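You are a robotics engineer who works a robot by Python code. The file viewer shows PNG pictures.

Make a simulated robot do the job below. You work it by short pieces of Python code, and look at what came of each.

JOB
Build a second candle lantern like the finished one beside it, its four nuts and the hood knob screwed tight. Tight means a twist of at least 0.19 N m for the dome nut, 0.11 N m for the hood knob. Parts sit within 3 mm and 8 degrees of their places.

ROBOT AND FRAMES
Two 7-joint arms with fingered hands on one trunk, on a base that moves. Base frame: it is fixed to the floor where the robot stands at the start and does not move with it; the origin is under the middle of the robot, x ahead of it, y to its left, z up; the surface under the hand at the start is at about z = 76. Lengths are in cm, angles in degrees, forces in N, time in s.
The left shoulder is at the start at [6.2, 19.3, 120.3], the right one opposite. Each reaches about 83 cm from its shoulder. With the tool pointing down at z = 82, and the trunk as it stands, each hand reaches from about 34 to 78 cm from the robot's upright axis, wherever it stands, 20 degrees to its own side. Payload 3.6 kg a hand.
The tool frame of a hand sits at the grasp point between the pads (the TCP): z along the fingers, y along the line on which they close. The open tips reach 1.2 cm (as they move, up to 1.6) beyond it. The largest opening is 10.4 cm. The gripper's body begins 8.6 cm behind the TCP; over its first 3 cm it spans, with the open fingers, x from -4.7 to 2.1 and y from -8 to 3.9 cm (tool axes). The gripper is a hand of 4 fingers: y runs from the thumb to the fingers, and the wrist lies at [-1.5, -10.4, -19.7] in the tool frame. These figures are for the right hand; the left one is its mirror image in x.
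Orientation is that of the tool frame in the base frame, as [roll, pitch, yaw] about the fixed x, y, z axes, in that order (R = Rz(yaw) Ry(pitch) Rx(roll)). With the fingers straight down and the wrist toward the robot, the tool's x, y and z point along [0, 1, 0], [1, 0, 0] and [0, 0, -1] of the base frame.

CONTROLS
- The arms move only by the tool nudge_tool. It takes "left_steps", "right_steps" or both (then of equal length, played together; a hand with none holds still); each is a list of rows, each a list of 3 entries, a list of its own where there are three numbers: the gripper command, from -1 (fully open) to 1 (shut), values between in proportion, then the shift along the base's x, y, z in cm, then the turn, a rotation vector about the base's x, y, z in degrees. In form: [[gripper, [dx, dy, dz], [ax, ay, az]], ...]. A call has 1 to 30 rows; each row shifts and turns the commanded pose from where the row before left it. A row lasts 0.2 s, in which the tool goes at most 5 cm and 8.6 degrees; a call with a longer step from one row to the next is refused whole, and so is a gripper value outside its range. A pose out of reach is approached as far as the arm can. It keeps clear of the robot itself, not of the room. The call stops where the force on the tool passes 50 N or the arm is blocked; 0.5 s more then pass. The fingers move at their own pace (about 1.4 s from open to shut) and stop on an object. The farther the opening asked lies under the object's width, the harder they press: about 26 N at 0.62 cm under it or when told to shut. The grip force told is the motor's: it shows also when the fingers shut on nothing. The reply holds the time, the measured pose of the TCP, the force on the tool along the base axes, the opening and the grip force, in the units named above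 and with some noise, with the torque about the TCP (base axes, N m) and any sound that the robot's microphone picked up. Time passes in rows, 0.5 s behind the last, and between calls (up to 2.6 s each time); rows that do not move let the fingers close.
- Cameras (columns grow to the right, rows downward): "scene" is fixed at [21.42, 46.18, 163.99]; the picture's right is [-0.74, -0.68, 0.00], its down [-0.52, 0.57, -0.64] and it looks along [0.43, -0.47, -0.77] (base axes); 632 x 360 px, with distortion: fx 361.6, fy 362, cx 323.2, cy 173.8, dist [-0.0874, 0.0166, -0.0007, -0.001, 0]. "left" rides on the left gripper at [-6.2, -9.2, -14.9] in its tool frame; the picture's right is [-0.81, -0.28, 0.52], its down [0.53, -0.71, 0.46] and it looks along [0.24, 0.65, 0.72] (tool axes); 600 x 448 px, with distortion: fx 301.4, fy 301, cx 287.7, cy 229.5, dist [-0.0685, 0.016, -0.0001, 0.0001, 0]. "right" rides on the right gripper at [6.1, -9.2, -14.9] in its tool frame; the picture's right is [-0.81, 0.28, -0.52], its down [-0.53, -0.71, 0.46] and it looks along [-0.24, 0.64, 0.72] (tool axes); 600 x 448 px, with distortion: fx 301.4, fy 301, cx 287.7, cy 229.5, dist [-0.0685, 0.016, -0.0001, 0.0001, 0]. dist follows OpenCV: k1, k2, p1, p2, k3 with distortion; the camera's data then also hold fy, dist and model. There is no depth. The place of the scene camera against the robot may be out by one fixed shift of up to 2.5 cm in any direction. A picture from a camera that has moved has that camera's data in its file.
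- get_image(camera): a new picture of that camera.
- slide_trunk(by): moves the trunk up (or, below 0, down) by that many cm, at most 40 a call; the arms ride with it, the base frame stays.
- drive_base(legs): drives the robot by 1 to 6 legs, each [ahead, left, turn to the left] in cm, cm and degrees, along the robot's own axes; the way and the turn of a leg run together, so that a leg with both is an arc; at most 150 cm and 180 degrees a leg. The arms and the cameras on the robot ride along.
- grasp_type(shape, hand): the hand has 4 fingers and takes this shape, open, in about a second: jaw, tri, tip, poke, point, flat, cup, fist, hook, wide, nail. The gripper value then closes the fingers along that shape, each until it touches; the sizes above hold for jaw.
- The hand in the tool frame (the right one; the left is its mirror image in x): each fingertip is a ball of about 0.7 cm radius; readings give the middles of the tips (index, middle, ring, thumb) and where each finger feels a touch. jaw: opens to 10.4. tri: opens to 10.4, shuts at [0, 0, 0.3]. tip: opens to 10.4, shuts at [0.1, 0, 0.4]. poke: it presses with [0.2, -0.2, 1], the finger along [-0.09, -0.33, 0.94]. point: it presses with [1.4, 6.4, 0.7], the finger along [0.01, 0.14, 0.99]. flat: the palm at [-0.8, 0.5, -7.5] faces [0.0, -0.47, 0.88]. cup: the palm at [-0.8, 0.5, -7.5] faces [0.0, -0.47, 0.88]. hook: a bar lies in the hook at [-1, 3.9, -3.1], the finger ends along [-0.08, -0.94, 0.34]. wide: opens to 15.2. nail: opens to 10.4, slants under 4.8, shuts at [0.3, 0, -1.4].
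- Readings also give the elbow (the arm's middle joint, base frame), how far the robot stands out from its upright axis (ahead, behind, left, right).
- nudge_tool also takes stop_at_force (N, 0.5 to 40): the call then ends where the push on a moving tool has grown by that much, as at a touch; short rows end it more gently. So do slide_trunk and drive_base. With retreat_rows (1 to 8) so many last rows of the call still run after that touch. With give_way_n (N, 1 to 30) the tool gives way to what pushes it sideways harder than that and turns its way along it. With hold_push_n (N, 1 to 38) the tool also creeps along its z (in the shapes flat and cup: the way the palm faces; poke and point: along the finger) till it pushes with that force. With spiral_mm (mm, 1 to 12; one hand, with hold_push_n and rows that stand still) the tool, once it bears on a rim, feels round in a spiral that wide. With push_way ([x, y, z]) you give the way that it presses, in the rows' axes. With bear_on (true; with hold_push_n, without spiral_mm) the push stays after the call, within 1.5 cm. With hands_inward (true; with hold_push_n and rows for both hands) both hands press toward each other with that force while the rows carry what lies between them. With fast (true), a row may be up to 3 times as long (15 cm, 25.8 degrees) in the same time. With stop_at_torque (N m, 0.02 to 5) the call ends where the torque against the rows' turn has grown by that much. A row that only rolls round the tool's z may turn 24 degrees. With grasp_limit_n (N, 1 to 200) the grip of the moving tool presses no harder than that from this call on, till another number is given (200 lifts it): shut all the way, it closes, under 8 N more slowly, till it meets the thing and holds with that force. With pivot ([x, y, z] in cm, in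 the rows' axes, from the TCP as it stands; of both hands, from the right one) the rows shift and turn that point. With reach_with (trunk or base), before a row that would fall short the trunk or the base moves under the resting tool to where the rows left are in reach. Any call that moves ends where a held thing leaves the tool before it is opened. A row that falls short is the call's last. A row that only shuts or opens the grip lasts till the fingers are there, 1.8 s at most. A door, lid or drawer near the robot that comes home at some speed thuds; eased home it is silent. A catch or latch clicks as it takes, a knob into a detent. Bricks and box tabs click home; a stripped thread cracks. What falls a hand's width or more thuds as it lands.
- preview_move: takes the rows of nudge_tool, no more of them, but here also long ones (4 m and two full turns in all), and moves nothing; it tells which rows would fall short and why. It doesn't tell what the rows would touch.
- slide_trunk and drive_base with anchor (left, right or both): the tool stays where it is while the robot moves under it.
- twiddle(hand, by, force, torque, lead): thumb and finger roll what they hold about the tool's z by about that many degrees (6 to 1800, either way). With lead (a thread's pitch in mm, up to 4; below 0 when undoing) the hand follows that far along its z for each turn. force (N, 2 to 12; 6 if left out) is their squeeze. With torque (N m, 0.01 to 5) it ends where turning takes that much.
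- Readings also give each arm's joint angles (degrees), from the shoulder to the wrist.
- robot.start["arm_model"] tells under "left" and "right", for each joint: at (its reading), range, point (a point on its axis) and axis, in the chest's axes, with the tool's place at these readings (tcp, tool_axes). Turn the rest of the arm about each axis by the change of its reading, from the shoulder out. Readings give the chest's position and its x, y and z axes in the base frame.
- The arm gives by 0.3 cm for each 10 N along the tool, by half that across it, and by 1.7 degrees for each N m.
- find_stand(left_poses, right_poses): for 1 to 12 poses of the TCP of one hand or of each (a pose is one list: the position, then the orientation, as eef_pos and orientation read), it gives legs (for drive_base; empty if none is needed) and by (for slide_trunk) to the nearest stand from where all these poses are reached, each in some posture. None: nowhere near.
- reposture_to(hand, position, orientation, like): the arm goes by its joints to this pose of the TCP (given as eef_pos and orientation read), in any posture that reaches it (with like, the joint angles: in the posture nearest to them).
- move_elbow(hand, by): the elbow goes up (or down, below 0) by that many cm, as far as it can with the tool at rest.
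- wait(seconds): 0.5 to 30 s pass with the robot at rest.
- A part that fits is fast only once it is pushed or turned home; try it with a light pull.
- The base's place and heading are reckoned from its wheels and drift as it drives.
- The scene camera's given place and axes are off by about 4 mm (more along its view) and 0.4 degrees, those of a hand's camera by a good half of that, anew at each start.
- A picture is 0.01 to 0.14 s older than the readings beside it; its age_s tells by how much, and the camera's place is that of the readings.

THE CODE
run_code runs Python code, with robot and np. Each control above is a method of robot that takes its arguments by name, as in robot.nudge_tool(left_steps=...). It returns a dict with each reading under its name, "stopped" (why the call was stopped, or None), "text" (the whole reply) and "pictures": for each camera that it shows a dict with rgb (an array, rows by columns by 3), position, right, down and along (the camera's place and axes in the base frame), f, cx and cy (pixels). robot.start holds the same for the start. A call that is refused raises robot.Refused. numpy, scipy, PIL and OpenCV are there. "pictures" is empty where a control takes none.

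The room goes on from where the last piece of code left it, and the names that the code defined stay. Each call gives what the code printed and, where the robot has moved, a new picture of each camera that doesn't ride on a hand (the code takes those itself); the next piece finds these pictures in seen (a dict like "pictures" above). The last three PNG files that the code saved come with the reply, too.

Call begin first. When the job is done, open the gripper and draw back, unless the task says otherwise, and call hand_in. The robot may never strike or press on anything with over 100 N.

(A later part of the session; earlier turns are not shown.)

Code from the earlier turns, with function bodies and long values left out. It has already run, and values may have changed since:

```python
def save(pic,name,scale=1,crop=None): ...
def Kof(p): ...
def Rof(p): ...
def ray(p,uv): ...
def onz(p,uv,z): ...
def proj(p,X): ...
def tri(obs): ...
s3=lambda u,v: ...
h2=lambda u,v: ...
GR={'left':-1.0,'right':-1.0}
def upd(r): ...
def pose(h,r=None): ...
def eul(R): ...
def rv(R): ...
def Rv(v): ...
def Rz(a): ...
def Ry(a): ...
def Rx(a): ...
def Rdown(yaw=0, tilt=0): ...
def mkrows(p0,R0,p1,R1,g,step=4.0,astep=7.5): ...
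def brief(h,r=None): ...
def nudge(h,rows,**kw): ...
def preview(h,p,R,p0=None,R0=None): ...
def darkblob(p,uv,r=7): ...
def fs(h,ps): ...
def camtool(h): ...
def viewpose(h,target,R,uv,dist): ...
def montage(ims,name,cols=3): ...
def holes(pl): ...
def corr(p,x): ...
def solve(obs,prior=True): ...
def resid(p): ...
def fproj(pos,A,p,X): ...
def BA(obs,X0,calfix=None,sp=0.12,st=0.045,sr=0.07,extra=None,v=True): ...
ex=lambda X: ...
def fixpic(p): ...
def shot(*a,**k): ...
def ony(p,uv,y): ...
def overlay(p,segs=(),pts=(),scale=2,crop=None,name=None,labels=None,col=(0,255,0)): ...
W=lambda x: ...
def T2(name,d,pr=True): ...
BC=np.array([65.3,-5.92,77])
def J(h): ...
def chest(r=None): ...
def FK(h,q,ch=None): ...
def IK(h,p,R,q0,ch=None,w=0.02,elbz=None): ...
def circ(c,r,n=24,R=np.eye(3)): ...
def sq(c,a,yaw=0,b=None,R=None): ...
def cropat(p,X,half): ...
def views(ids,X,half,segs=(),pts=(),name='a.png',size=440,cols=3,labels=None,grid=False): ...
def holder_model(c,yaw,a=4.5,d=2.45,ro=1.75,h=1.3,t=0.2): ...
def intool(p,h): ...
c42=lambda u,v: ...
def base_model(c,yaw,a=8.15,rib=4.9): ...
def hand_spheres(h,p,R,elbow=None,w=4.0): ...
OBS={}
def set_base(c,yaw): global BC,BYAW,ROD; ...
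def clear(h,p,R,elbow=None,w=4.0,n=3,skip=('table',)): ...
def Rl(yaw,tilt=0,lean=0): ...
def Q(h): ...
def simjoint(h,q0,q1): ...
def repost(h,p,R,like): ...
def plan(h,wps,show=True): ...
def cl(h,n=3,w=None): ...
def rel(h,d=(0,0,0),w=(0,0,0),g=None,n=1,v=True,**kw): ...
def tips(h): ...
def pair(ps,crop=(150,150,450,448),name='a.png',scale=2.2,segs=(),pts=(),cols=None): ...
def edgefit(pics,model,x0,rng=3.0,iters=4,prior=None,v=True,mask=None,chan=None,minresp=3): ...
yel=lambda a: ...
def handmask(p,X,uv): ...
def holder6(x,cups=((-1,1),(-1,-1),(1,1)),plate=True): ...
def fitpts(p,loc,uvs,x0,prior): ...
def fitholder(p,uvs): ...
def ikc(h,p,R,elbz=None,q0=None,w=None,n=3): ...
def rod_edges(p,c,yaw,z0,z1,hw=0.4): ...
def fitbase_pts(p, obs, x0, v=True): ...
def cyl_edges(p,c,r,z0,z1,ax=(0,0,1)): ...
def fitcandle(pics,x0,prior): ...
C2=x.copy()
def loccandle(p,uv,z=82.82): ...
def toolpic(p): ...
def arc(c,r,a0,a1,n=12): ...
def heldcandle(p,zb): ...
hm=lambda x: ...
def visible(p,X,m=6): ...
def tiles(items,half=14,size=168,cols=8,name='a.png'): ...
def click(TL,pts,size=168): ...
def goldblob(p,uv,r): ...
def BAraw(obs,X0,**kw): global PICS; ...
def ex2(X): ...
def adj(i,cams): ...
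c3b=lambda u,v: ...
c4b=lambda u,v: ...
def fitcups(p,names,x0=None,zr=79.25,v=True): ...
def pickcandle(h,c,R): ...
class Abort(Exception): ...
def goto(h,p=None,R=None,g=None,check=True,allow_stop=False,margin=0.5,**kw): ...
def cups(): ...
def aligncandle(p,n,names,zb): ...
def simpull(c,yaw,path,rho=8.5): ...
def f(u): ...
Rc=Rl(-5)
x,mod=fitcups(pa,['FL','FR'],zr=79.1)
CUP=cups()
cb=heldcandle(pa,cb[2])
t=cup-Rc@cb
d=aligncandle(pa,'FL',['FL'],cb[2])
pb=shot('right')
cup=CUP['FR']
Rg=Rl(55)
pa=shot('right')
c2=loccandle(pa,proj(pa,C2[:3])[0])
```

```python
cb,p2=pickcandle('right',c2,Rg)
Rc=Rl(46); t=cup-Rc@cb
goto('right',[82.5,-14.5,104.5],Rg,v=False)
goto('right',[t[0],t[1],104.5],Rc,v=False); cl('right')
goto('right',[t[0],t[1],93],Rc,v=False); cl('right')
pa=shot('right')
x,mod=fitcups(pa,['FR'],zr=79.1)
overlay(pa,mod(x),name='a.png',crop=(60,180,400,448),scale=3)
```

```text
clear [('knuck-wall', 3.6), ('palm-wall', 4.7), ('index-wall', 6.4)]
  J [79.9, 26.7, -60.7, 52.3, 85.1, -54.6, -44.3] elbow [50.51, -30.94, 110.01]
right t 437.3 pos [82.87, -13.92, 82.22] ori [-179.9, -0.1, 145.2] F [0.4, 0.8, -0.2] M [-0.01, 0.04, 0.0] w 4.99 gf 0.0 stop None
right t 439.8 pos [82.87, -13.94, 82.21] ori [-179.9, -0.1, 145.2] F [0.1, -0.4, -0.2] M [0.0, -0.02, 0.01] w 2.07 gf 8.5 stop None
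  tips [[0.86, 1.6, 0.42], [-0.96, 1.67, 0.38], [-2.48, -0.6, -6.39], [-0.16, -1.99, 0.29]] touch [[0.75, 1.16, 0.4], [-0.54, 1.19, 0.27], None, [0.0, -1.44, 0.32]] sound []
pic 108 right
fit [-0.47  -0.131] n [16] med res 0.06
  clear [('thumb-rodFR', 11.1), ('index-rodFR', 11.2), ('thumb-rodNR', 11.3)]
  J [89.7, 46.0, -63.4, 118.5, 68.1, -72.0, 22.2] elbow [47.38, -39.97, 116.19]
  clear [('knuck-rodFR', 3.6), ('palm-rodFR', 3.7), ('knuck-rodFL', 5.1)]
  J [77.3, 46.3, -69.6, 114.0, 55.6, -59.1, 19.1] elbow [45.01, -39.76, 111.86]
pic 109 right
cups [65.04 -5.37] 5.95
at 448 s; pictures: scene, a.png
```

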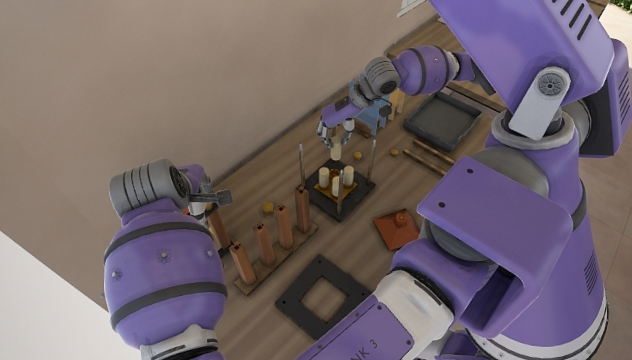

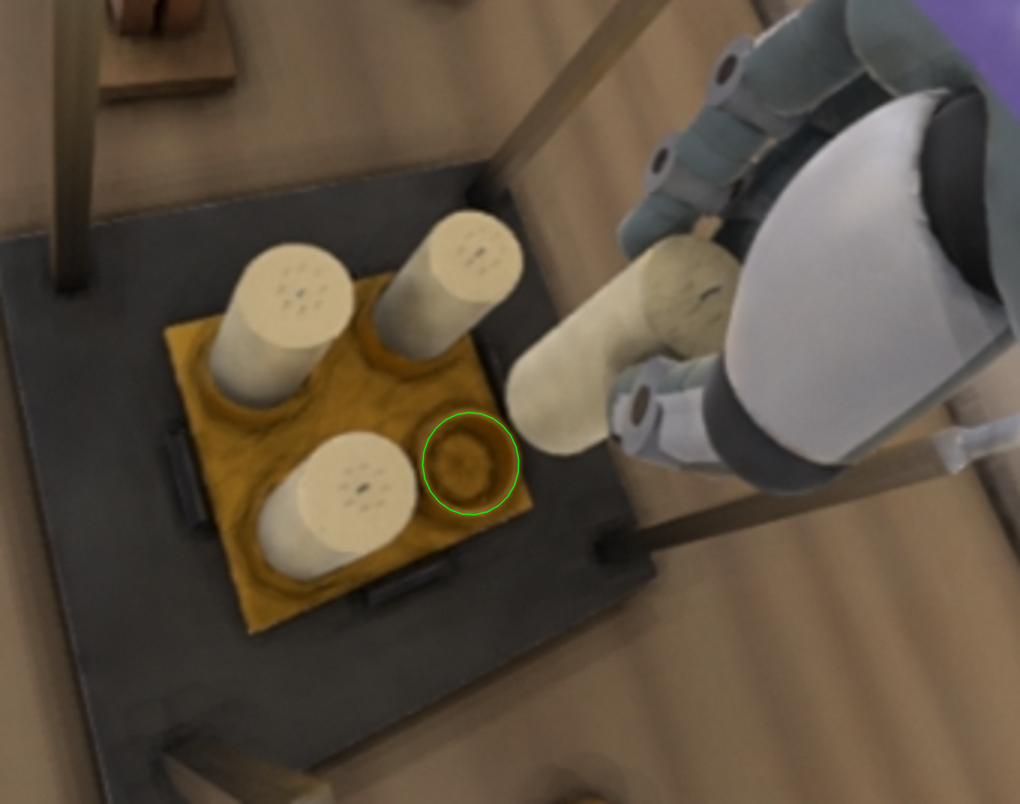

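```python
set_base(x,BYAW); CUP=cups(); cup=CUP['FR']
cb=heldcandle(pa,cb[2]); t=cup-Rc@cb
goto('right',[t[0],t[1],88],Rc,step=2,v=False,stop_at_force=5)
goto('right',[t[0],t[1],86.0],Rc,step=1,stop_at_force=4,fine=1); cl('right'); tips('right')
pa=shot('right',wait=False); d=aligncandle(pa,'FR',['FR'],cb[2])
if np.linalg.norm(d)<0.3:
    rel('right',[d[0]*.7,d[1]*.7,0],n=1,v=False)
    r=rel('right',[0,0,-2.5],n=12,stop_at_force=4); tips('right')
    pb=shot('right'); brief('right')
    pair([pb],crop=(150,230,330,410),scale=3.5,name='b.png')
```

```text
fit [-0.317 -0.155] n [16] med res 0.08
right t 453.3 pos [67.4, -7.53, 86.05] ori [-180.0, 0.1, 136.1] F [0.5, 0.5, -0.8] M [0.06, -0.01, -0.03] w 1.98 gf 10.3 stop None
  clear [('palm-rodFR', 1.6), ('knuck-rodFR', 2.7), ('cuff-rodNR', 3.4)]
  J [71.2, 44.4, -73.3, 106.3, 50.2, -50.1, 16.4] elbow [43.94, -39.21, 109.2]
  tips [[0.95, 1.5, 0.41], [-0.8, 1.59, 0.37], [-2.5, -0.36, -6.63], [-0.1, -1.98, 0.28]] touch [[0.59, 1.1, 0.39], [-0.57, 1.18, 0.29], None, [-0.06, -1.45, 0.3]] sound []
pic 110 right
cups [64.8  -5.25] 2.33
fit [-0.206 -0.001] n [14] med res 0.06
shift [-0.26  0.04]
right t 455.7 pos [67.22, -7.41, 85.35] ori [-179.9, 0.2, 136.2] F [0.0, -0.5, 1.2] M [0.0, 0.01, 0.0] w 2.05 gf 9.4 stop stopped in row 6 (right hand): the force on the tool changed by as much as was asked; the commanded pose now lies on the row's line, as far along as the tool got
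  tips [[0.95, 1.5, 0.41], [-0.87, 1.69, 0.47], [-2.5, -0.36, -6.63], [-0.09, -1.93, 0.22]] touch [[0.64, 1.13, 0.51], [-0.62, 1.33, 0.32], None, [-0.18, -1.43, 0.34]] sound []
pic 111 right
right t 456.2 pos [67.22, -7.44, 85.42] ori [-180.0, 0.2, 136.1] F [0.2, 0.5, 2.3] M [0.02, 0.0, -0.02] w 1.99 gf 10.5 stop None
at 456 s; pictures: scene, a.png, b.png
```

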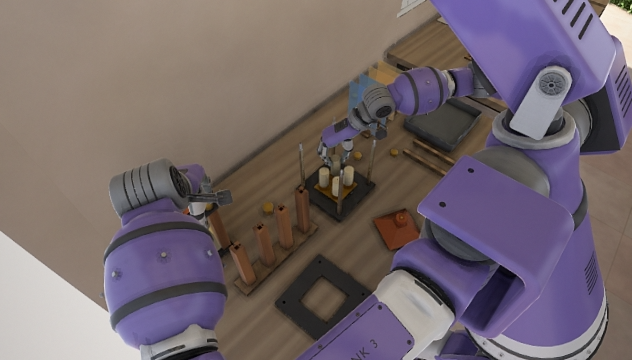

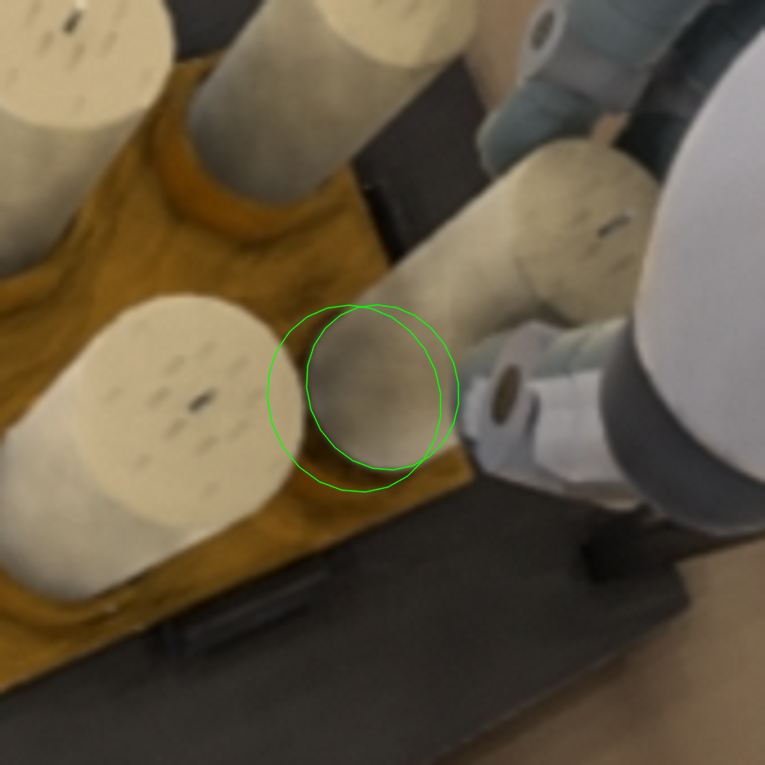

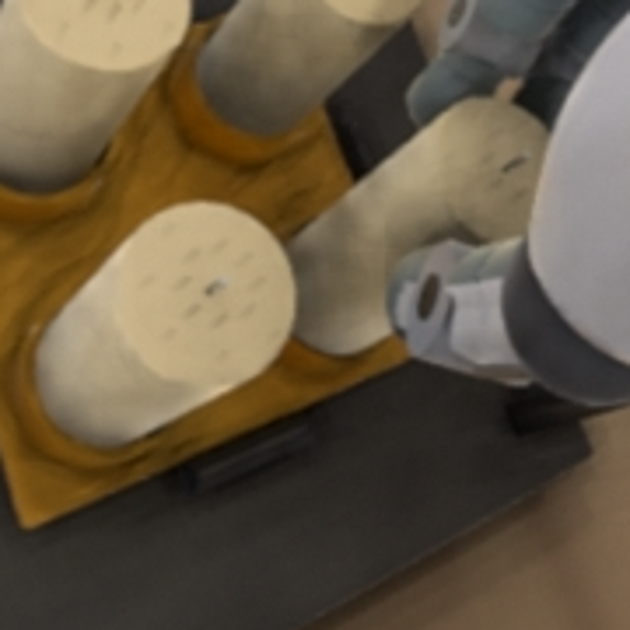

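```python
rel('right',[0,0,0.5],n=1,v=False); upd(robot.wait(seconds=.5))
pa=shot('right'); cb=heldcandle(pa,cb[2]); t=cup-Rc@cb; print(t)
goto('right',[t[0],t[1],85.85],Rc,fine=2)
r=rel('right',[0,0,-2.3],n=12,stop_at_force=4); tips('right')
pb=shot('right'); brief('right')
pair([pb],crop=(150,230,330,410),scale=3.5,name='b.png')
```

```text
pic 112 right
fit [-0.368 -0.064] n [15] med res 0.17
[67.32 -7.46 83.36]
right t 460.7 pos [67.31, -7.54, 85.83] ori [180.0, -0.1, 135.9] F [0.8, 0.2, -0.1] M [-0.01, 0.0, 0.05] w 2.05 gf 9.7 stop None
right t 463.6 pos [67.4, -7.38, 84.07] ori [179.9, -0.1, 135.9] F [-0.4, 1.0, 1.3] M [-0.01, -0.02, 0.02] w 2.01 gf 10.0 stop stopped in row 12 (right hand): the force on the tool changed by as much as was asked; the commanded pose now lies on the row's line, as far along as the tool got
  tips [[0.99, 1.5, 0.45], [-0.85, 1.56, 0.42], [-2.5, -0.36, -6.63], [-0.13, -2.0, 0.29]] touch [[0.64, 1.09, 0.39], [-0.63, 1.2, 0.24], None, [-0.17, -1.42, 0.29]] sound []
pic 113 right
right t 464.1 pos [67.41, -7.37, 84.07] ori [179.9, -0.1, 135.9] F [-0.1, 0.5, 1.3] M [-0.01, 0.0, 0.03] w 2.06 gf 10.1 stop None
at 464 s; pictures: scene, b.png
```

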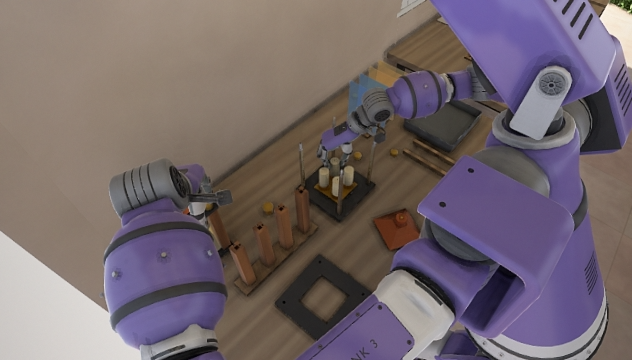

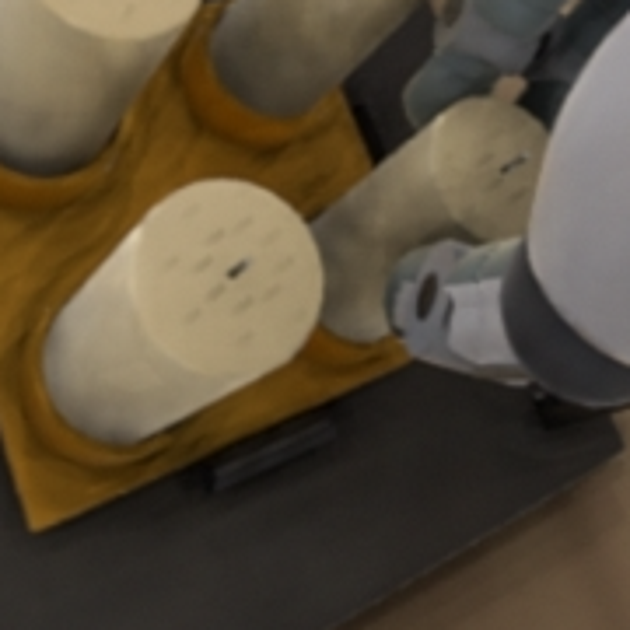

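```python
rel('right',g=0.33); tips('right')
rel('right',[0,0,4.5],n=4,v=False,stop_at_force=4); upd(robot.wait(seconds=.5))
goto('right',[67.3,-7.5,102],Rc,v=False)
goto('right',[68,-13,102],Rl(46,-10,0),v=False)
pa=shot('right')
goto('right',[59,-19,101],Rl(25,0,15),v=False)
pb=shot('right')
tops=[circ(c+[0,0,7.35],1.4) for c in CUP.values()]
views([pa,pb],BC+[0,0,5],75,tops+holder_model([BC[0],BC[1],77.4],BYAW,4.55,2.45,1.7,1.65)[:1],size=600)
for n,c in CUP.items():
    x=edgefit([pa,pb],lambda x:[circ(x[:3],1.4,16)],c+[0,0,7.35],rng=3,mask=handmask,v=False); print(n,x,x[:2]-c[:2])
```

```text
right t 465.6 pos [67.41, -7.38, 84.06] ori [180.0, -0.1, 135.9] F [0.1, 0.8, -0.8] M [-0.03, -0.01, -0.01] w 3.36 gf 0.0 stop None
  tips [[0.91, 2.37, 0.43], [-0.89, 2.39, 0.44], [-2.43, -0.67, -5.64], [0.04, -2.53, 0.26]] touch None sound []
pic 114 right
pic 115 right
NL [62.33 -2.71 84.84] [-0.2   0.26]
FL [67.36 -2.6  84.74] [-0.07  0.27]
FR [67.52 -7.59 84.74] [-0.02  0.17]
NR [62.53 -7.75 84.82] [-0.11  0.12]
at 474 s; pictures: scene, a.png
```

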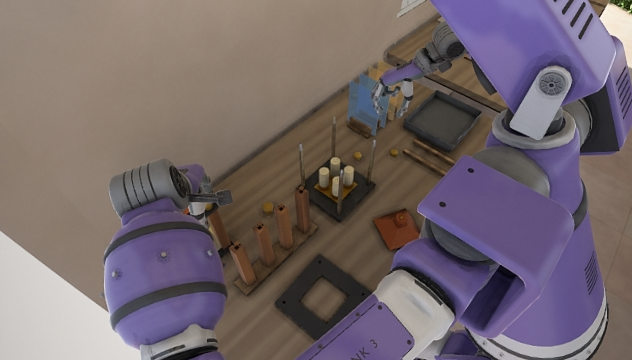

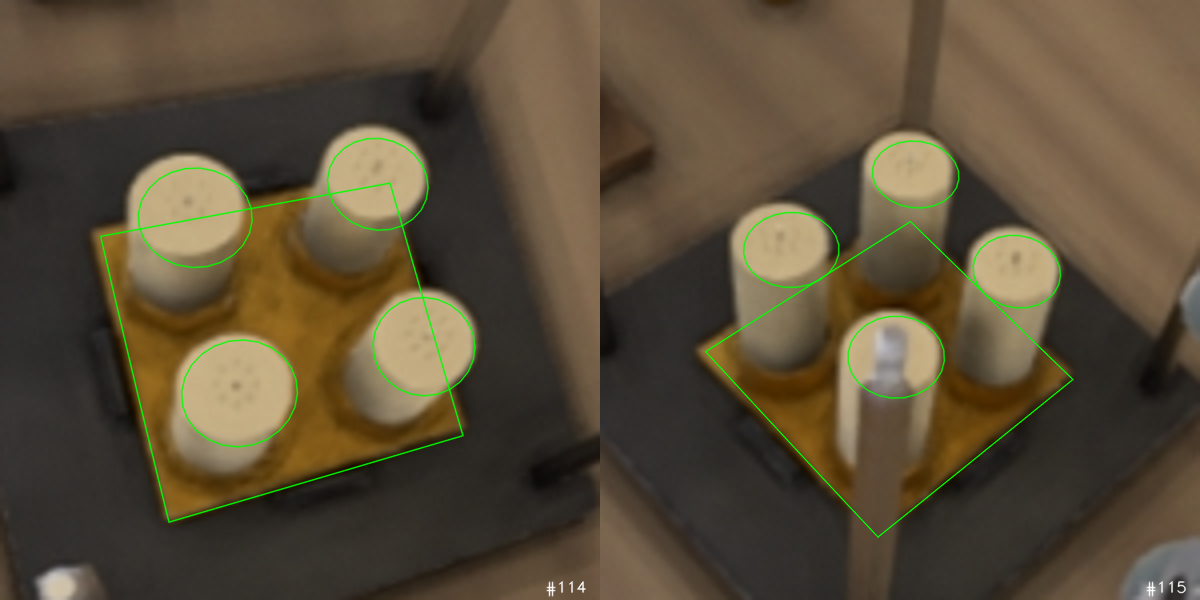

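```python
T2('model NR candle',{2:(817,438),3:(829,450),78:(561,270)});T2('model NL candle',{2:(764,474),3:(765,492),78:(506,329)})
goto('right',[60,-32,106],Rl(30),v=False)
r=upd(robot.grasp_type(shape='tri',hand='left')); GR['left']=-1
goto('left',[66,24,103],Rl(-45,-12,0),g=0.1,v=False); cl('left')
pa=shot('left','a.png')
goto('left',[62,22,100],Rl(-5,0,0),v=False); cl('left')
pb=shot('left','b.png')
```

```text
model NR candle [79.7  33.23 83.51] [0.12 0.1  0.18]
model NL candle [79.15 38.42 83.66] [0.21 0.19 0.4 ]
  clear [('index-model', 8.3), ('knuck-model', 9.5), ('thumb-posts', 10.0)]
  J [103.8, 67.1, -80.5, 110.2, 89.4, -68.7, -2.1] elbow [40.12, 46.85, 122.74]
pic 116 left
  clear [('thumb-posts', 6.4), ('index-posts', 6.5), ('index-model', 8.6)]
  J [97.0, 74.8, -84.8, 137.6, 48.4, -69.0, 65.3] elbow [35.88, 48.54, 121.44]
pic 117 left
at 482 s; pictures: scene, a.png, b.png
```

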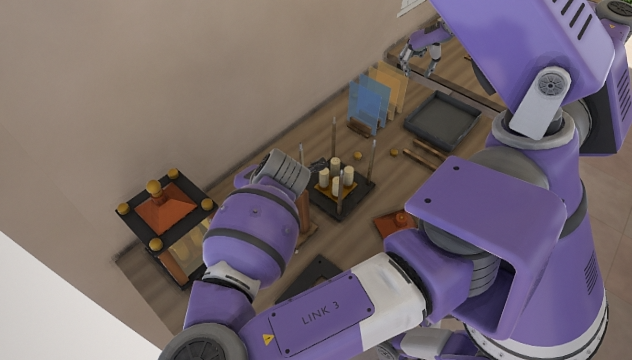

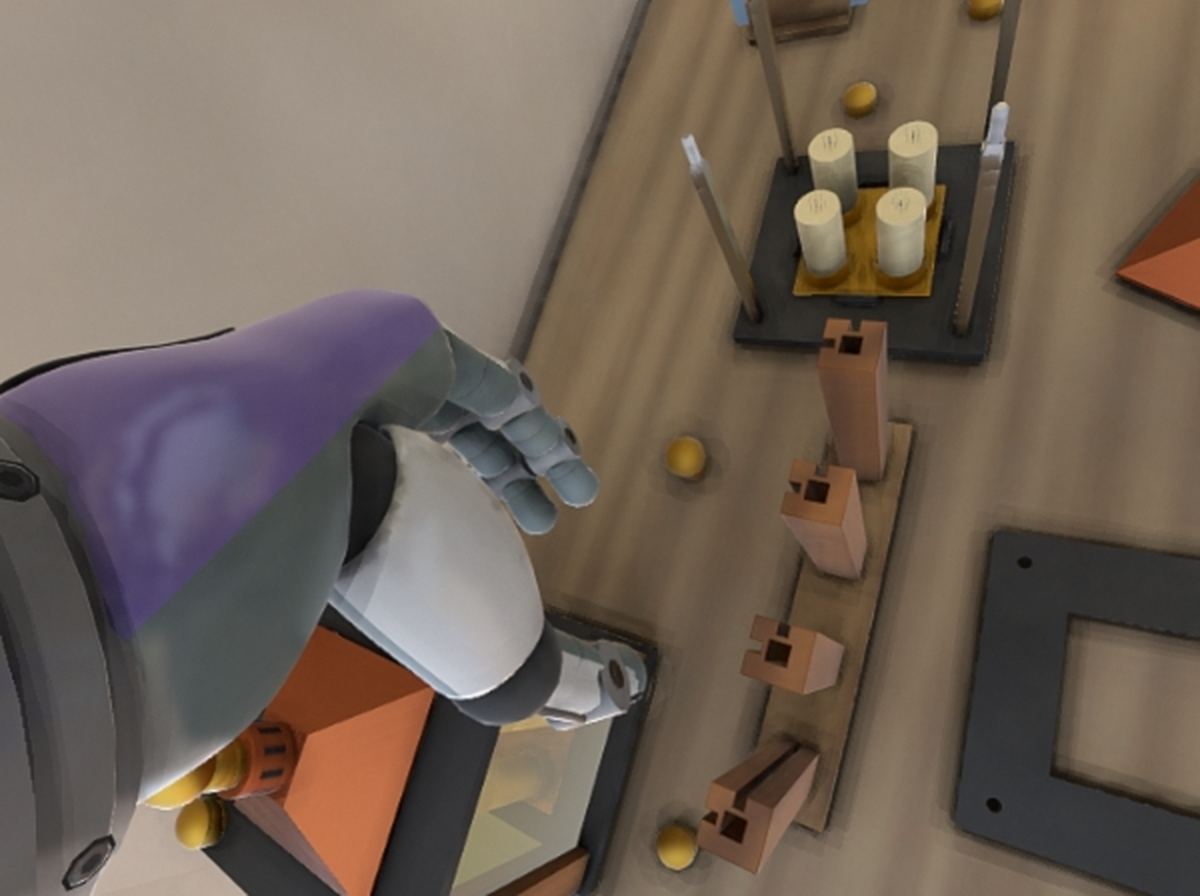

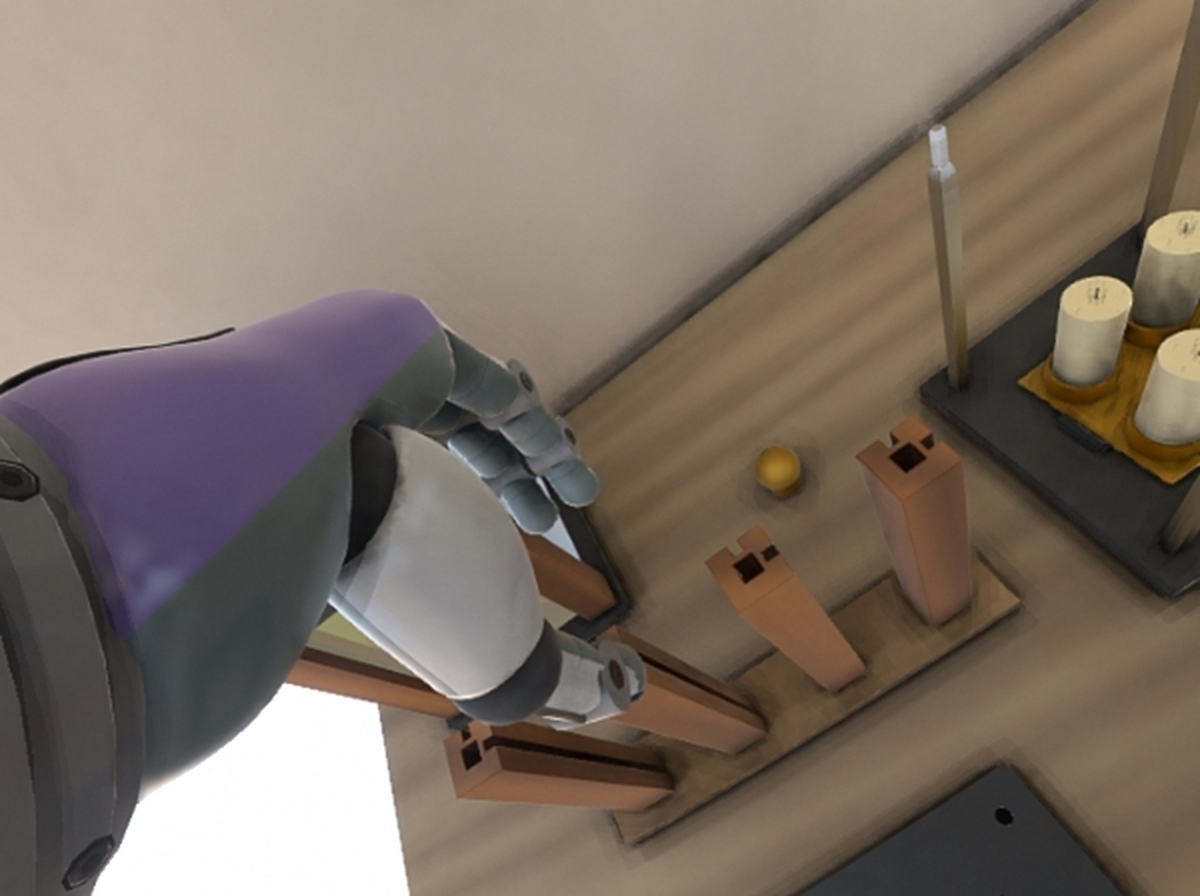

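```python
PP={}
for k,d in {0:{116:(851,344),117:(907,457)},1:{116:(816,490),117:(748,568)},3:{116:(732,826),117:(471,754)}}.items(): PP[k]=T2('post%d'%k,d)
PP[2]=onz(pa,h2(778,651),PP[1][2]);print(PP[2])
def post_top(c,yaw,a=1.2,hh=0.47,sw=0.25,sd=0.5,R=None):
    R=Rz(yaw) if R is None else R
    o=np.array([[a,a,0],[-a,a,0],[-a,-a,0],[-sw,-a,0],[-sw,-a+sd,0],[sw,-a+sd,0],[sw,-a,0],[a,-a,0],[a,-sw,0],[a-sd,-sw,0],[a-sd,sw,0],[a,sw,0],[a,a,0]])
    return [np.array(c)+o@R.T,sq(c,hh,R=R)]
x=edgefit([pa,pb],lambda x:post_top(x[:3],x[3],*x[4:]),np.r_[PP[0],0,1.2,.47,.25,.5],rng=2.5,prior=[1,1,1,10,.3,.3,.2,.3])
x1=edgefit([pa,pb],lambda x:post_top(x[:3],x[3],*x[4:]),np.r_[PP[1],0,1.2,.47,.25,.5],rng=2.5,prior=[1,1,1,10,.3,.3,.2,.3])
views([pa,pb],x[:3],34,post_top(x[:3],x[3],*x[4:]),size=480)
views([pa,pb],x1[:3],34,post_top(x1[:3],x1[3],*x1[4:]),size=480,name='b.png')
```

```text
post0 [61.63 11.45 93.9 ] [0.06 0.06]
post1 [61.55 18.04 93.94] [0.11 0.11]
post3 [61.33 31.17 94.02] [0.1 0.1]
[61.49 24.5  93.94]
fit [61.634 11.52  93.987  0.727  1.216  0.433  0.161  0.763] n [35, 43] med res 0.31
fit [61.565 18.076 94.208  0.628  1.196  0.422  0.229  0.553] n [41, 21] med res 0.1
at 482 s; pictures: a.png, b.png
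```

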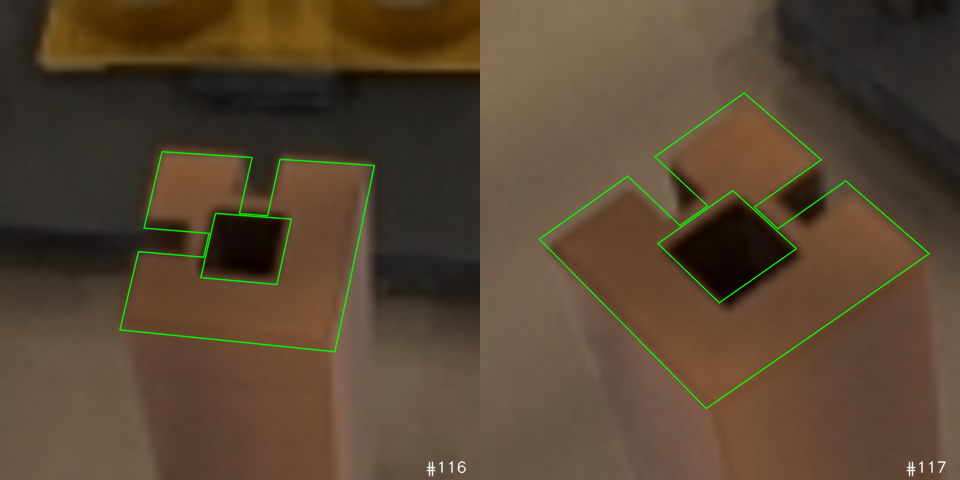

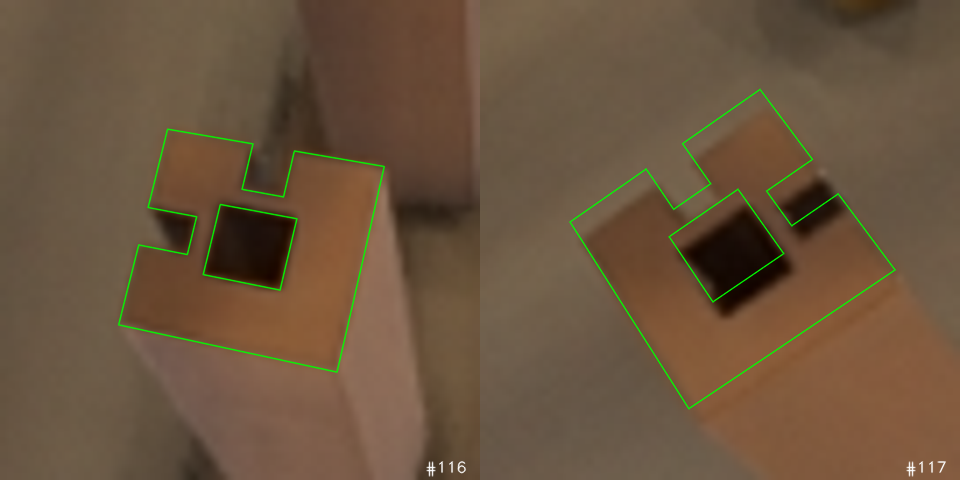

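```python
goto('left',[64,24,106],Rl(-30),v=False)
r=upd(robot.slide_trunk(by=6)); print(r['chest position'],r['trunk travel left (down, up)']); brief('left');brief('right')
POST={0:np.array([61.63,11.5,94]),1:np.array([61.56,18.05,94]),2:np.array([61.48,24.6,94]),3:np.array([61.38,31.15,94])}
def feas(h,p,R):
    best=None
    for q0 in ([70,50,-40,100,60,-70,0],[110,30,-90,100,60,-70,60],[110,80,-90,100,100,-60,-60],[120,10,-100,80,60,-70,120]):
        q,e1,e2,el=IK(h,np.array(p,float),R,np.array(q0,float),w=0.005)
        if e1<0.1 and e2<0.3: return np.round(q).astype(int).tolist()
    return None
for y in (-90,0,90):
    for k in (0,3): print('L pick',k,y,feas('left',POST[k]+[0,0,-1.7],Rl(y)),feas('left',POST[k]+[0,0,18],Rl(y)))
for n,y in (('NL',-90),('NL',0),('FL',-90),('NR',0),('FR',-90),('FR',90)):
    print('L place',n,y,feas('left',np.r_[ROD[n][:2],93],Rl(y)),feas('left',np.r_[ROD[n][:2],112.5],Rl(y)))
print('R pick',feas('right',POST[0]+[0,0,-1.7],Rl(-90)),feas('right',POST[0]+[0,0,18],Rl(-90)),'place',feas('right',np.r_[ROD['FR'][:2],93],Rl(90)),feas('right',np.r_[ROD['FR'][:2],112.5],Rl(90)))
```

```text
[19.19, 0.24, 130.91] [-52.7, 0.9]
left t 485.0 pos [64.07, 24.1, 112.05] ori [-179.7, -0.3, 60.1] F [0.4, -0.2, 0.2] M [0.01, 0.01, -0.02] w 4.68 gf 0.0 stop None
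right t 485.0 pos [59.99, -31.82, 111.99] ori [-179.8, 0.1, 119.7] F [-0.4, 0.2, 1.1] M [-0.03, -0.02, -0.02] w 3.36 gf 0.1 stop None
L pick 0 -90 [48, 40, -49, 92, 84, -71, -57] [66, 41, -41, 103, 94, -90, -38]
L pick 3 -90 [41, 52, -32, 77, 95, -83, -85] [58, 58, -27, 88, 104, -101, -65]
L pick 0 0 [33, 35, -48, 118, 12, -83, 55] [62, 36, -45, 130, 39, -110, 60]
L pick 3 0 [24, 68, -37, 115, 34, -53, 48] [57, 80, -42, 126, 63, -72, 45]
L pick 0 90 [78, 19, -96, 89, 59, -113, 162] [114, 21, -106, 100, 93, -113, 165]
L pick 3 90 [56, 47, -66, 100, 35, -113, 134] [114, 54, -107, 111, 75, -113, 143]
L place NL -90 [52, 32, -59, 100, 74, -67, -39] [70, 31, -49, 110, 87, -85, -21]
L place NL 0 [37, 21, -59, 118, 2, -95, 61] [80, 24, -68, 129, 44, -113, 85]
L place FL -90 [63, 14, -49, 57, 77, -74, -64] [78, 17, -46, 70, 84, -90, -46]
L place NR 0 [45, -1, -69, 97, -1, -97, 69] [85, 0, -75, 107, 40, -113, 89]
L place FR -90 [69, -9, -49, 34, 70, -68, -65] [83, -3, -49, 53, 76, -84, -44]
L place FR 90 None None
R pick None None place [61, 23, -44, 57, 82, -80, -74] [76, 27, -41, 70, 88, -96, -55]
at 485 s; pictures: scene
```

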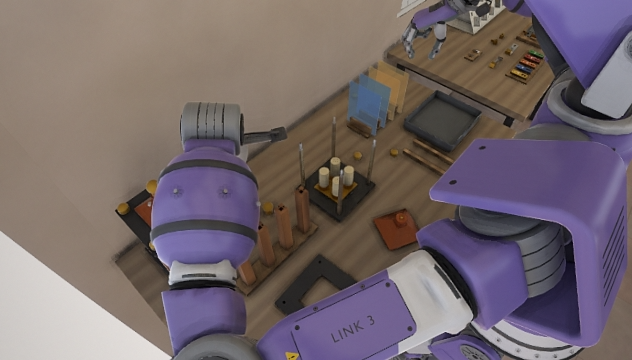

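```python
def locpost(p,c,yaw=0.7,z=94.0,rng=3):
    x=edgefit([p],lambda x:post_top([x[0],x[1],z],x[2],1.2,.425,.23,.57),[c[0],c[1],yaw],rng=rng,mask=handmask,prior=[1,1,5],iters=5)
    return np.array([x[0],x[1],z]),x[2]
del OBS['posts']
for k,c in POST.items(): OBS['post%d'%k]=(c-[1.2,1.2,18],c+[1.2,1.2,0])
def pickpost(k,yaw,depth=2.0):
    c=POST[k]; R=Rl(yaw+0.7)
    goto('left',c+[0,0,5.5]+R@[1.5,-1,0],R,g=0.05,v=False)
    p=shot('left',wait=False); c,y=locpost(p,c); POST[k]=c
    im1=overlay(p,post_top(c,y,1.2,.425,.23,.57),scale=5,crop=cropat(p,c,40))
    del OBS['post%d'%k]
    R=Rl(yaw+y)
    goto('left',c+[0,0,2],R,v=False)
    goto('left',c+[0,0,-depth+0.35],R,step=1.5,stop_at_force=4,fine=1); cl('left')
    rel('left',g=1,grasp_limit_n=5,v=False)
    rel('left',g=1,n=3,grasp_limit_n=18); tips('left')
    p=shot('left'); im2=overlay(p,[],scale=2,crop=(230,200,430,400)); montage([im1,im2],'a.png',2)
    return R,p
goto('left',[62,14,104],Rl(-89),v=False); cl('left')
Rg,pg=pickpost(0,-90)
```

```text
clear [('thumb-post1', 10.6), ('index-post0', 10.7), ('thumb-post0', 11.6)]
  J [64.3, 49.7, -54.3, 100.5, 96.8, -75.3, -48.2] elbow [40.25, 41.58, 119.28]
pic 118 left
fit [61.678 11.345  1.463] n [38] med res 0.12
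left t 493.3 pos [61.68, 11.38, 92.35] ori [-180.0, 0.0, 1.7] F [0.3, 0.7, 0.3] M [0.03, -0.01, -0.01] w 4.84 gf 0.1 stop None
  clear [('thumb-post1', 0.6), ('palm-post1', 5.5), ('knuck-rodNL', 5.7)]
  J [54.7, 43.6, -59.9, 92.9, 88.6, -63.9, -54.1] elbow [39.65, 38.88, 114.45]
left t 496.1 pos [61.67, 11.38, 92.33] ori [179.9, 0.0, 1.8] F [-0.3, 0.6, -0.3] M [-0.04, -0.02, -0.02] w 1.71 gf 18.2 stop None
  tips [[-0.94, 1.44, 0.36], [0.91, 1.57, 0.39], [2.53, -0.43, -6.46], [0.02, -1.84, 0.28]] touch [[-0.91, 1.02, 0.35], [0.87, 1.04, 0.36], None, [-0.03, -1.37, 0.29]] sound []
pic 119 left
at 497 s; pictures: scene, a.png
```

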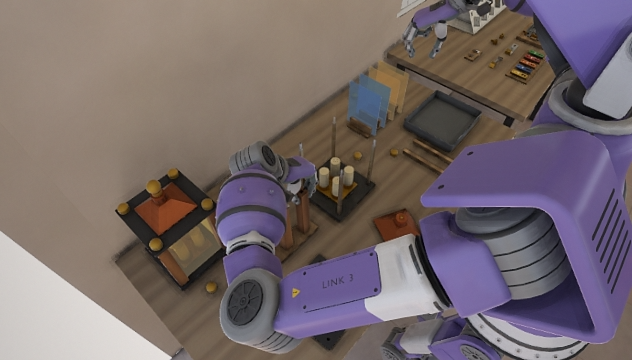

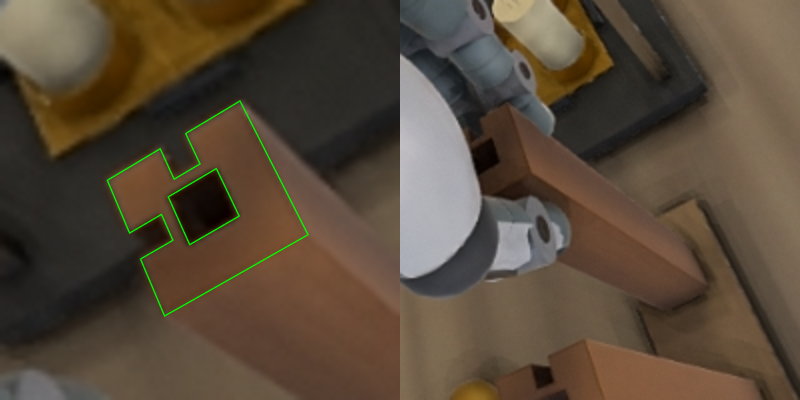

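```python
r=rel('left',[0,0,5],n=10,stop_at_force=10); upd(robot.wait(seconds=.5)); brief('left'); tips('left')
pa=shot('left'); pair([pg,pa],crop=(260,230,440,410),scale=3.8)
```

```text
left t 499.0 pos [61.65, 11.28, 97.27] ori [-180.0, 0.0, 1.7] F [0.5, 0.7, -0.5] M [-0.03, -0.03, 0.02] w 1.71 gf 17.8 stop None
left t 499.5 pos [61.65, 11.28, 97.25] ori [-180.0, 0.0, 1.8] F [0.3, -1.2, -0.3] M [-0.01, 0.01, -0.01] w 1.71 gf 17.9 stop None
  tips [[-0.94, 1.44, 0.36], [0.91, 1.57, 0.39], [2.47, -0.47, -6.55], [0.02, -1.84, 0.28]] touch [[-0.99, 1.01, 0.4], [0.94, 1.02, 0.41], None, [-0.01, -1.22, 0.26]] sound []
pic 120 left
at 500 s; pictures: scene, a.png
```

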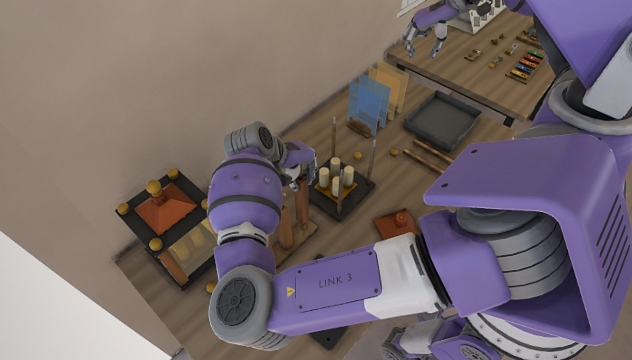

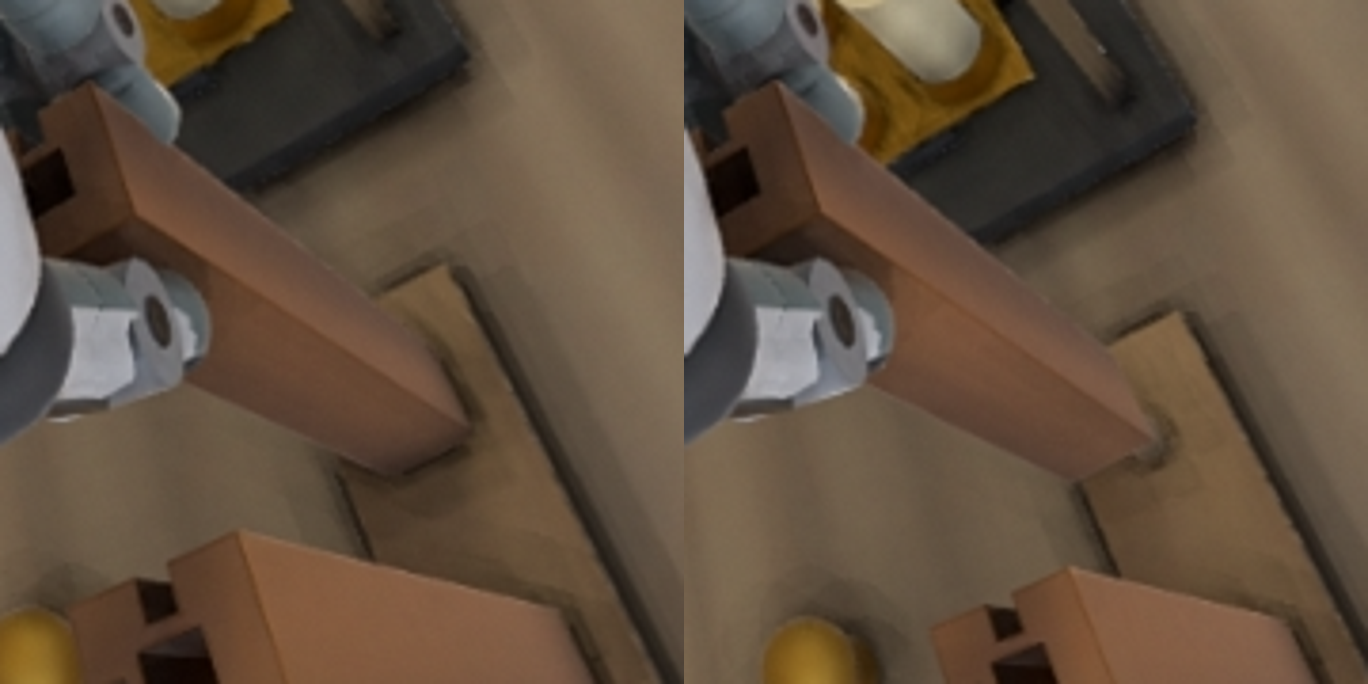

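```python
c38=lambda u,v:((u+.5)/3.8-.5+260,(v+.5)/3.8-.5+230)
for uv,off in ((c38(470,428),[-1.2,1.2]),(c38(400,474),[1.2,1.2])):
    o,d=ray(pg,uv); X=POST[0][:2]+off; s=((X-o[:2])@d[:2])/(d[:2]@d[:2]); print(o+d*s)
red=lambda a:(a[...,0]-a[...,1])/(a.sum(-1)+30)*600
def post_held(x,zt,zb,m=1):
    # x: top xy, bottom xy, yaw (tool frame). camera sits at -x,-y (left) or +x,-y (right)
    R=Rz(x[4]); T=np.array([x[0],x[1],zt]);B=np.array([x[2],x[3],zb]); cs=[R@[a*m*1.2,b*1.2,0] for a,b in ((-1,1),(-1,-1),(1,-1))]
    f=lambda t:T*(1-t)+B*t
    return [np.array([f(.3)+cs[0],B+cs[0]]),np.array([B+c for c in cs]),np.array([f(.45)+cs[2],B+cs[2]]),np.array([T+c for c in cs[:2]]+[T+(cs[1]+cs[2])/2])]
def fitheld(p,zt,zb,x0=(0,0,0,0,0),chan=red):
    q=toolpic(p)
    x=edgefit([q],lambda x:post_held(x,zt,zb)[:3],x0,rng=3,prior=[.15,.15,1,1,1.5],chan=chan,iters=5,minresp=1.5)
    return x,q
goto('left',[61.6,11.3,116],Rg,v=False); cl('left')
goto('left',[ROD['NL'][0]+0.8,ROD['NL'][1]-0.8,116],Rl(-90+BYAW),v=False); cl('left')
pa=shot('left')
x,q=fitheld(pa,-1.67,15.5)
im=overlay(q,post_held(x,-1.67,15.5),scale=4,crop=(260,230,460,448)); im2=overlay(pa,base_model([BC[0],BC[1],77.6],BYAW,a=8.5),scale=4,crop=(290,220,500,448)); montage([im,im2],'a.png',2)
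```

```text
[60.5  12.56 77.29]
[62.88 12.54 76.02]
  clear [('index-rodNL', 22.3), ('thumb-post1', 23.0), ('thumb-rodNL', 23.9)]
  J [77.8, 45.7, -50.6, 102.6, 101.8, -85.8, -34.8] elbow [43.84, 40.08, 123.87]
  clear [('thumb-rodNL', 20.8), ('index-rodNL', 21.0), ('index-rodNR', 23.2)]
  J [81.5, 32.6, -56.9, 107.3, 93.7, -81.4, -18.1] elbow [48.04, 33.99, 123.7]
pic 121 left
fit [-0.04  -0.139 -0.031 -0.567 -4.245] n [81] med res 0.24
at 504 s; pictures: scene, a.png
```

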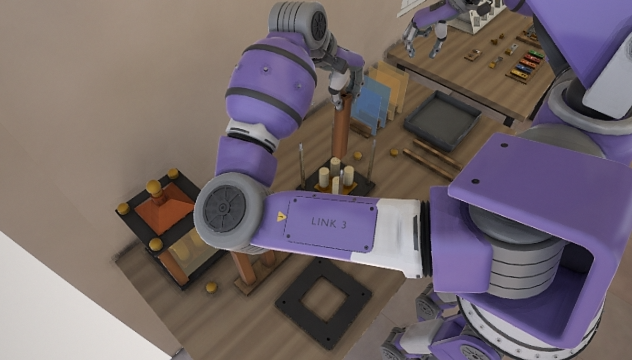

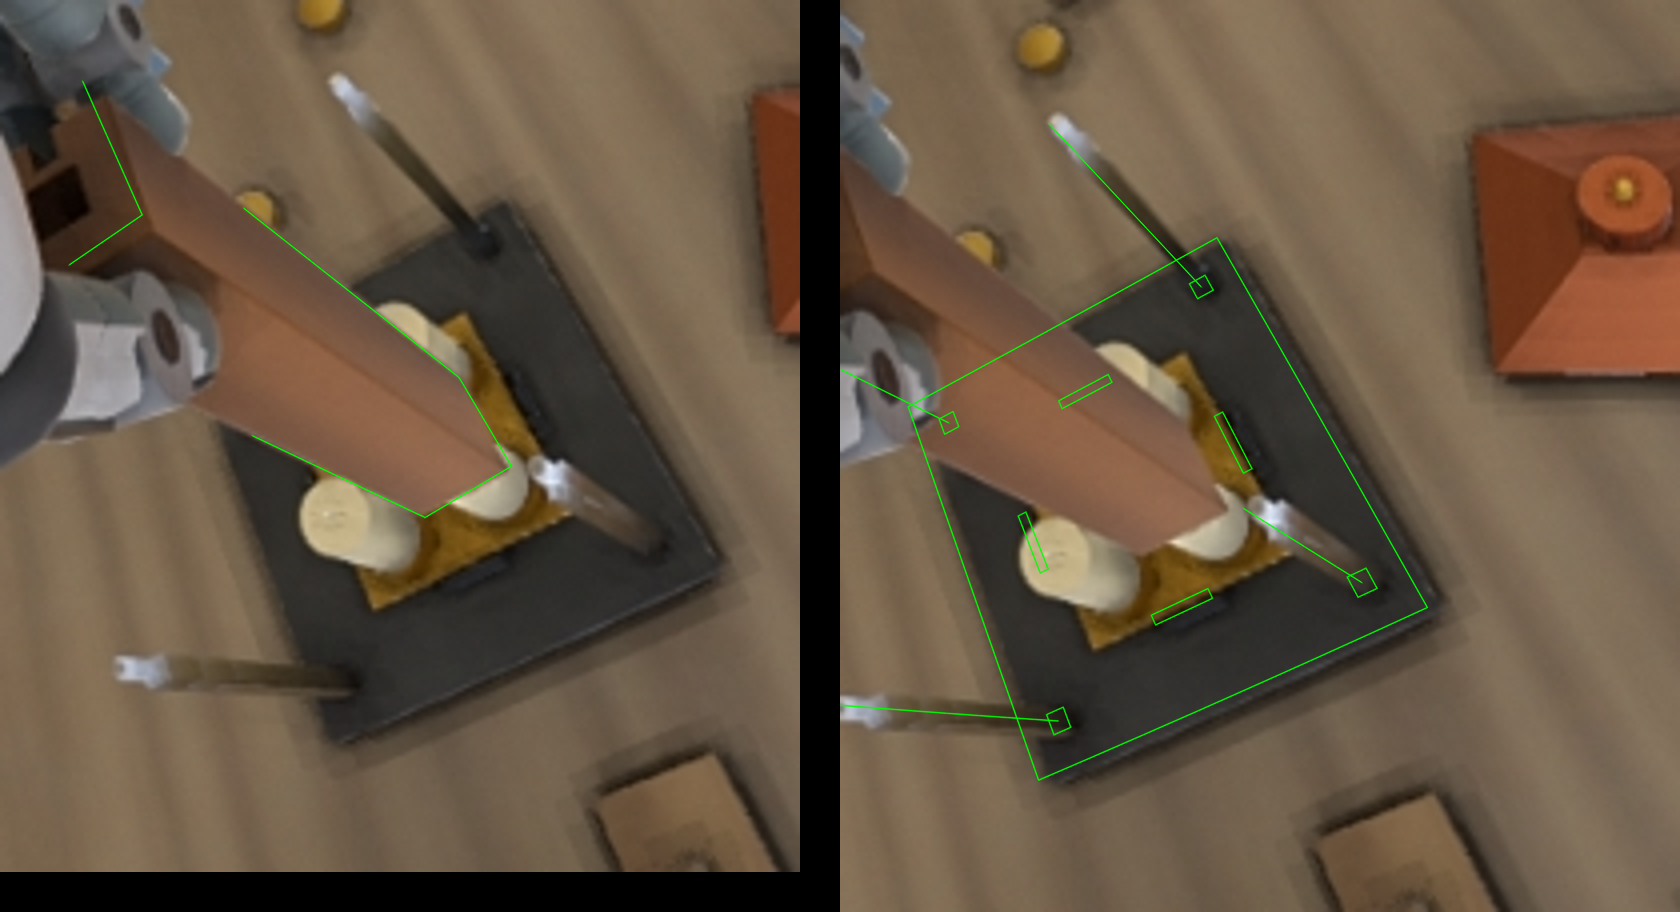

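```python
PL=17.1
def fitheld(p,zt0,x0=(0,-0.1,0,-0.2,0),rng=3):
    q=toolpic(p); m=1 if p['cam']=='left' else -1
    # slip from the top edges: 1-D search on edge strength
    from scipy.ndimage import map_coordinates,gaussian_filter,gaussian_gradient_magnitude
    gm=sum(gaussian_gradient_magnitude(p['rgb'][...,c].astype(float),0.8) for c in range(3))
    best=[]
    for zt in np.arange(zt0-0.3,zt0+1.4,0.04):
        segs=post_top([x0[0],x0[1],zt],0,1.2,.425)
        e=np.array([[-1.2,1.2,0],[-1.2,-1.2,0],[0,-1.2,0]])+[x0[0],x0[1],zt]; X=np.concatenate([np.linspace(e[0],e[1],15),np.linspace(e[1],e[2],8)]+[np.linspace(segs[1][i],segs[1][i+1],5) for i in range(4)])
        uv=proj(q,X); best.append((map_coordinates(gm,[uv[:,1],uv[:,0]],order=1).mean(),zt))
    zt=max(best)[1]
    x=edgefit([q],lambda x:post_held(x,zt,zt+PL)[:3],x0,rng=rng,prior=[.05,.05,1,1,1.0],chan=red,iters=5,minresp=1.5,v=False)
    print('held zt %.2f'%zt,x)
    return x,zt,q
x,zt,q=fitheld(pa,-1.67)
def studfit(p,guess,z=96.2,rng=3):
    x=edgefit([p],lambda x:rod_edges(p,x,BYAW,86,94,0.39)+[circ([x[0],x[1],z],0.25,8)],guess[:2],rng=rng,v=False); return x
c4c=lambda u,v:((u+.5)/4-.5+260,(v+.5)/4-.5+230)
print('stud NL',onz(pa,c4c(539,466),96.2),'NR',onz(pa,c4c(336,80),96.2),'FL',onz(pa,c4c(118,667),96.2))
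print('foot',pa['tp']+pa['tR']@[x[2],x[3],zt+PL])
overlay(q,post_held(x,zt,zt+PL),scale=4,crop=(260,230,440,400),name='a.png');
```

```text
held zt -1.25 [ 0.   -0.12  0.03 -0.49 -3.01]
stud NL [57.65  1.46 96.2 ] NR [ 58.07 -12.14  96.2 ] FL [71.34  1.78 96.2 ]
foot [ 58.95   1.07 100.31]
at 504 s; pictures: a.png
```

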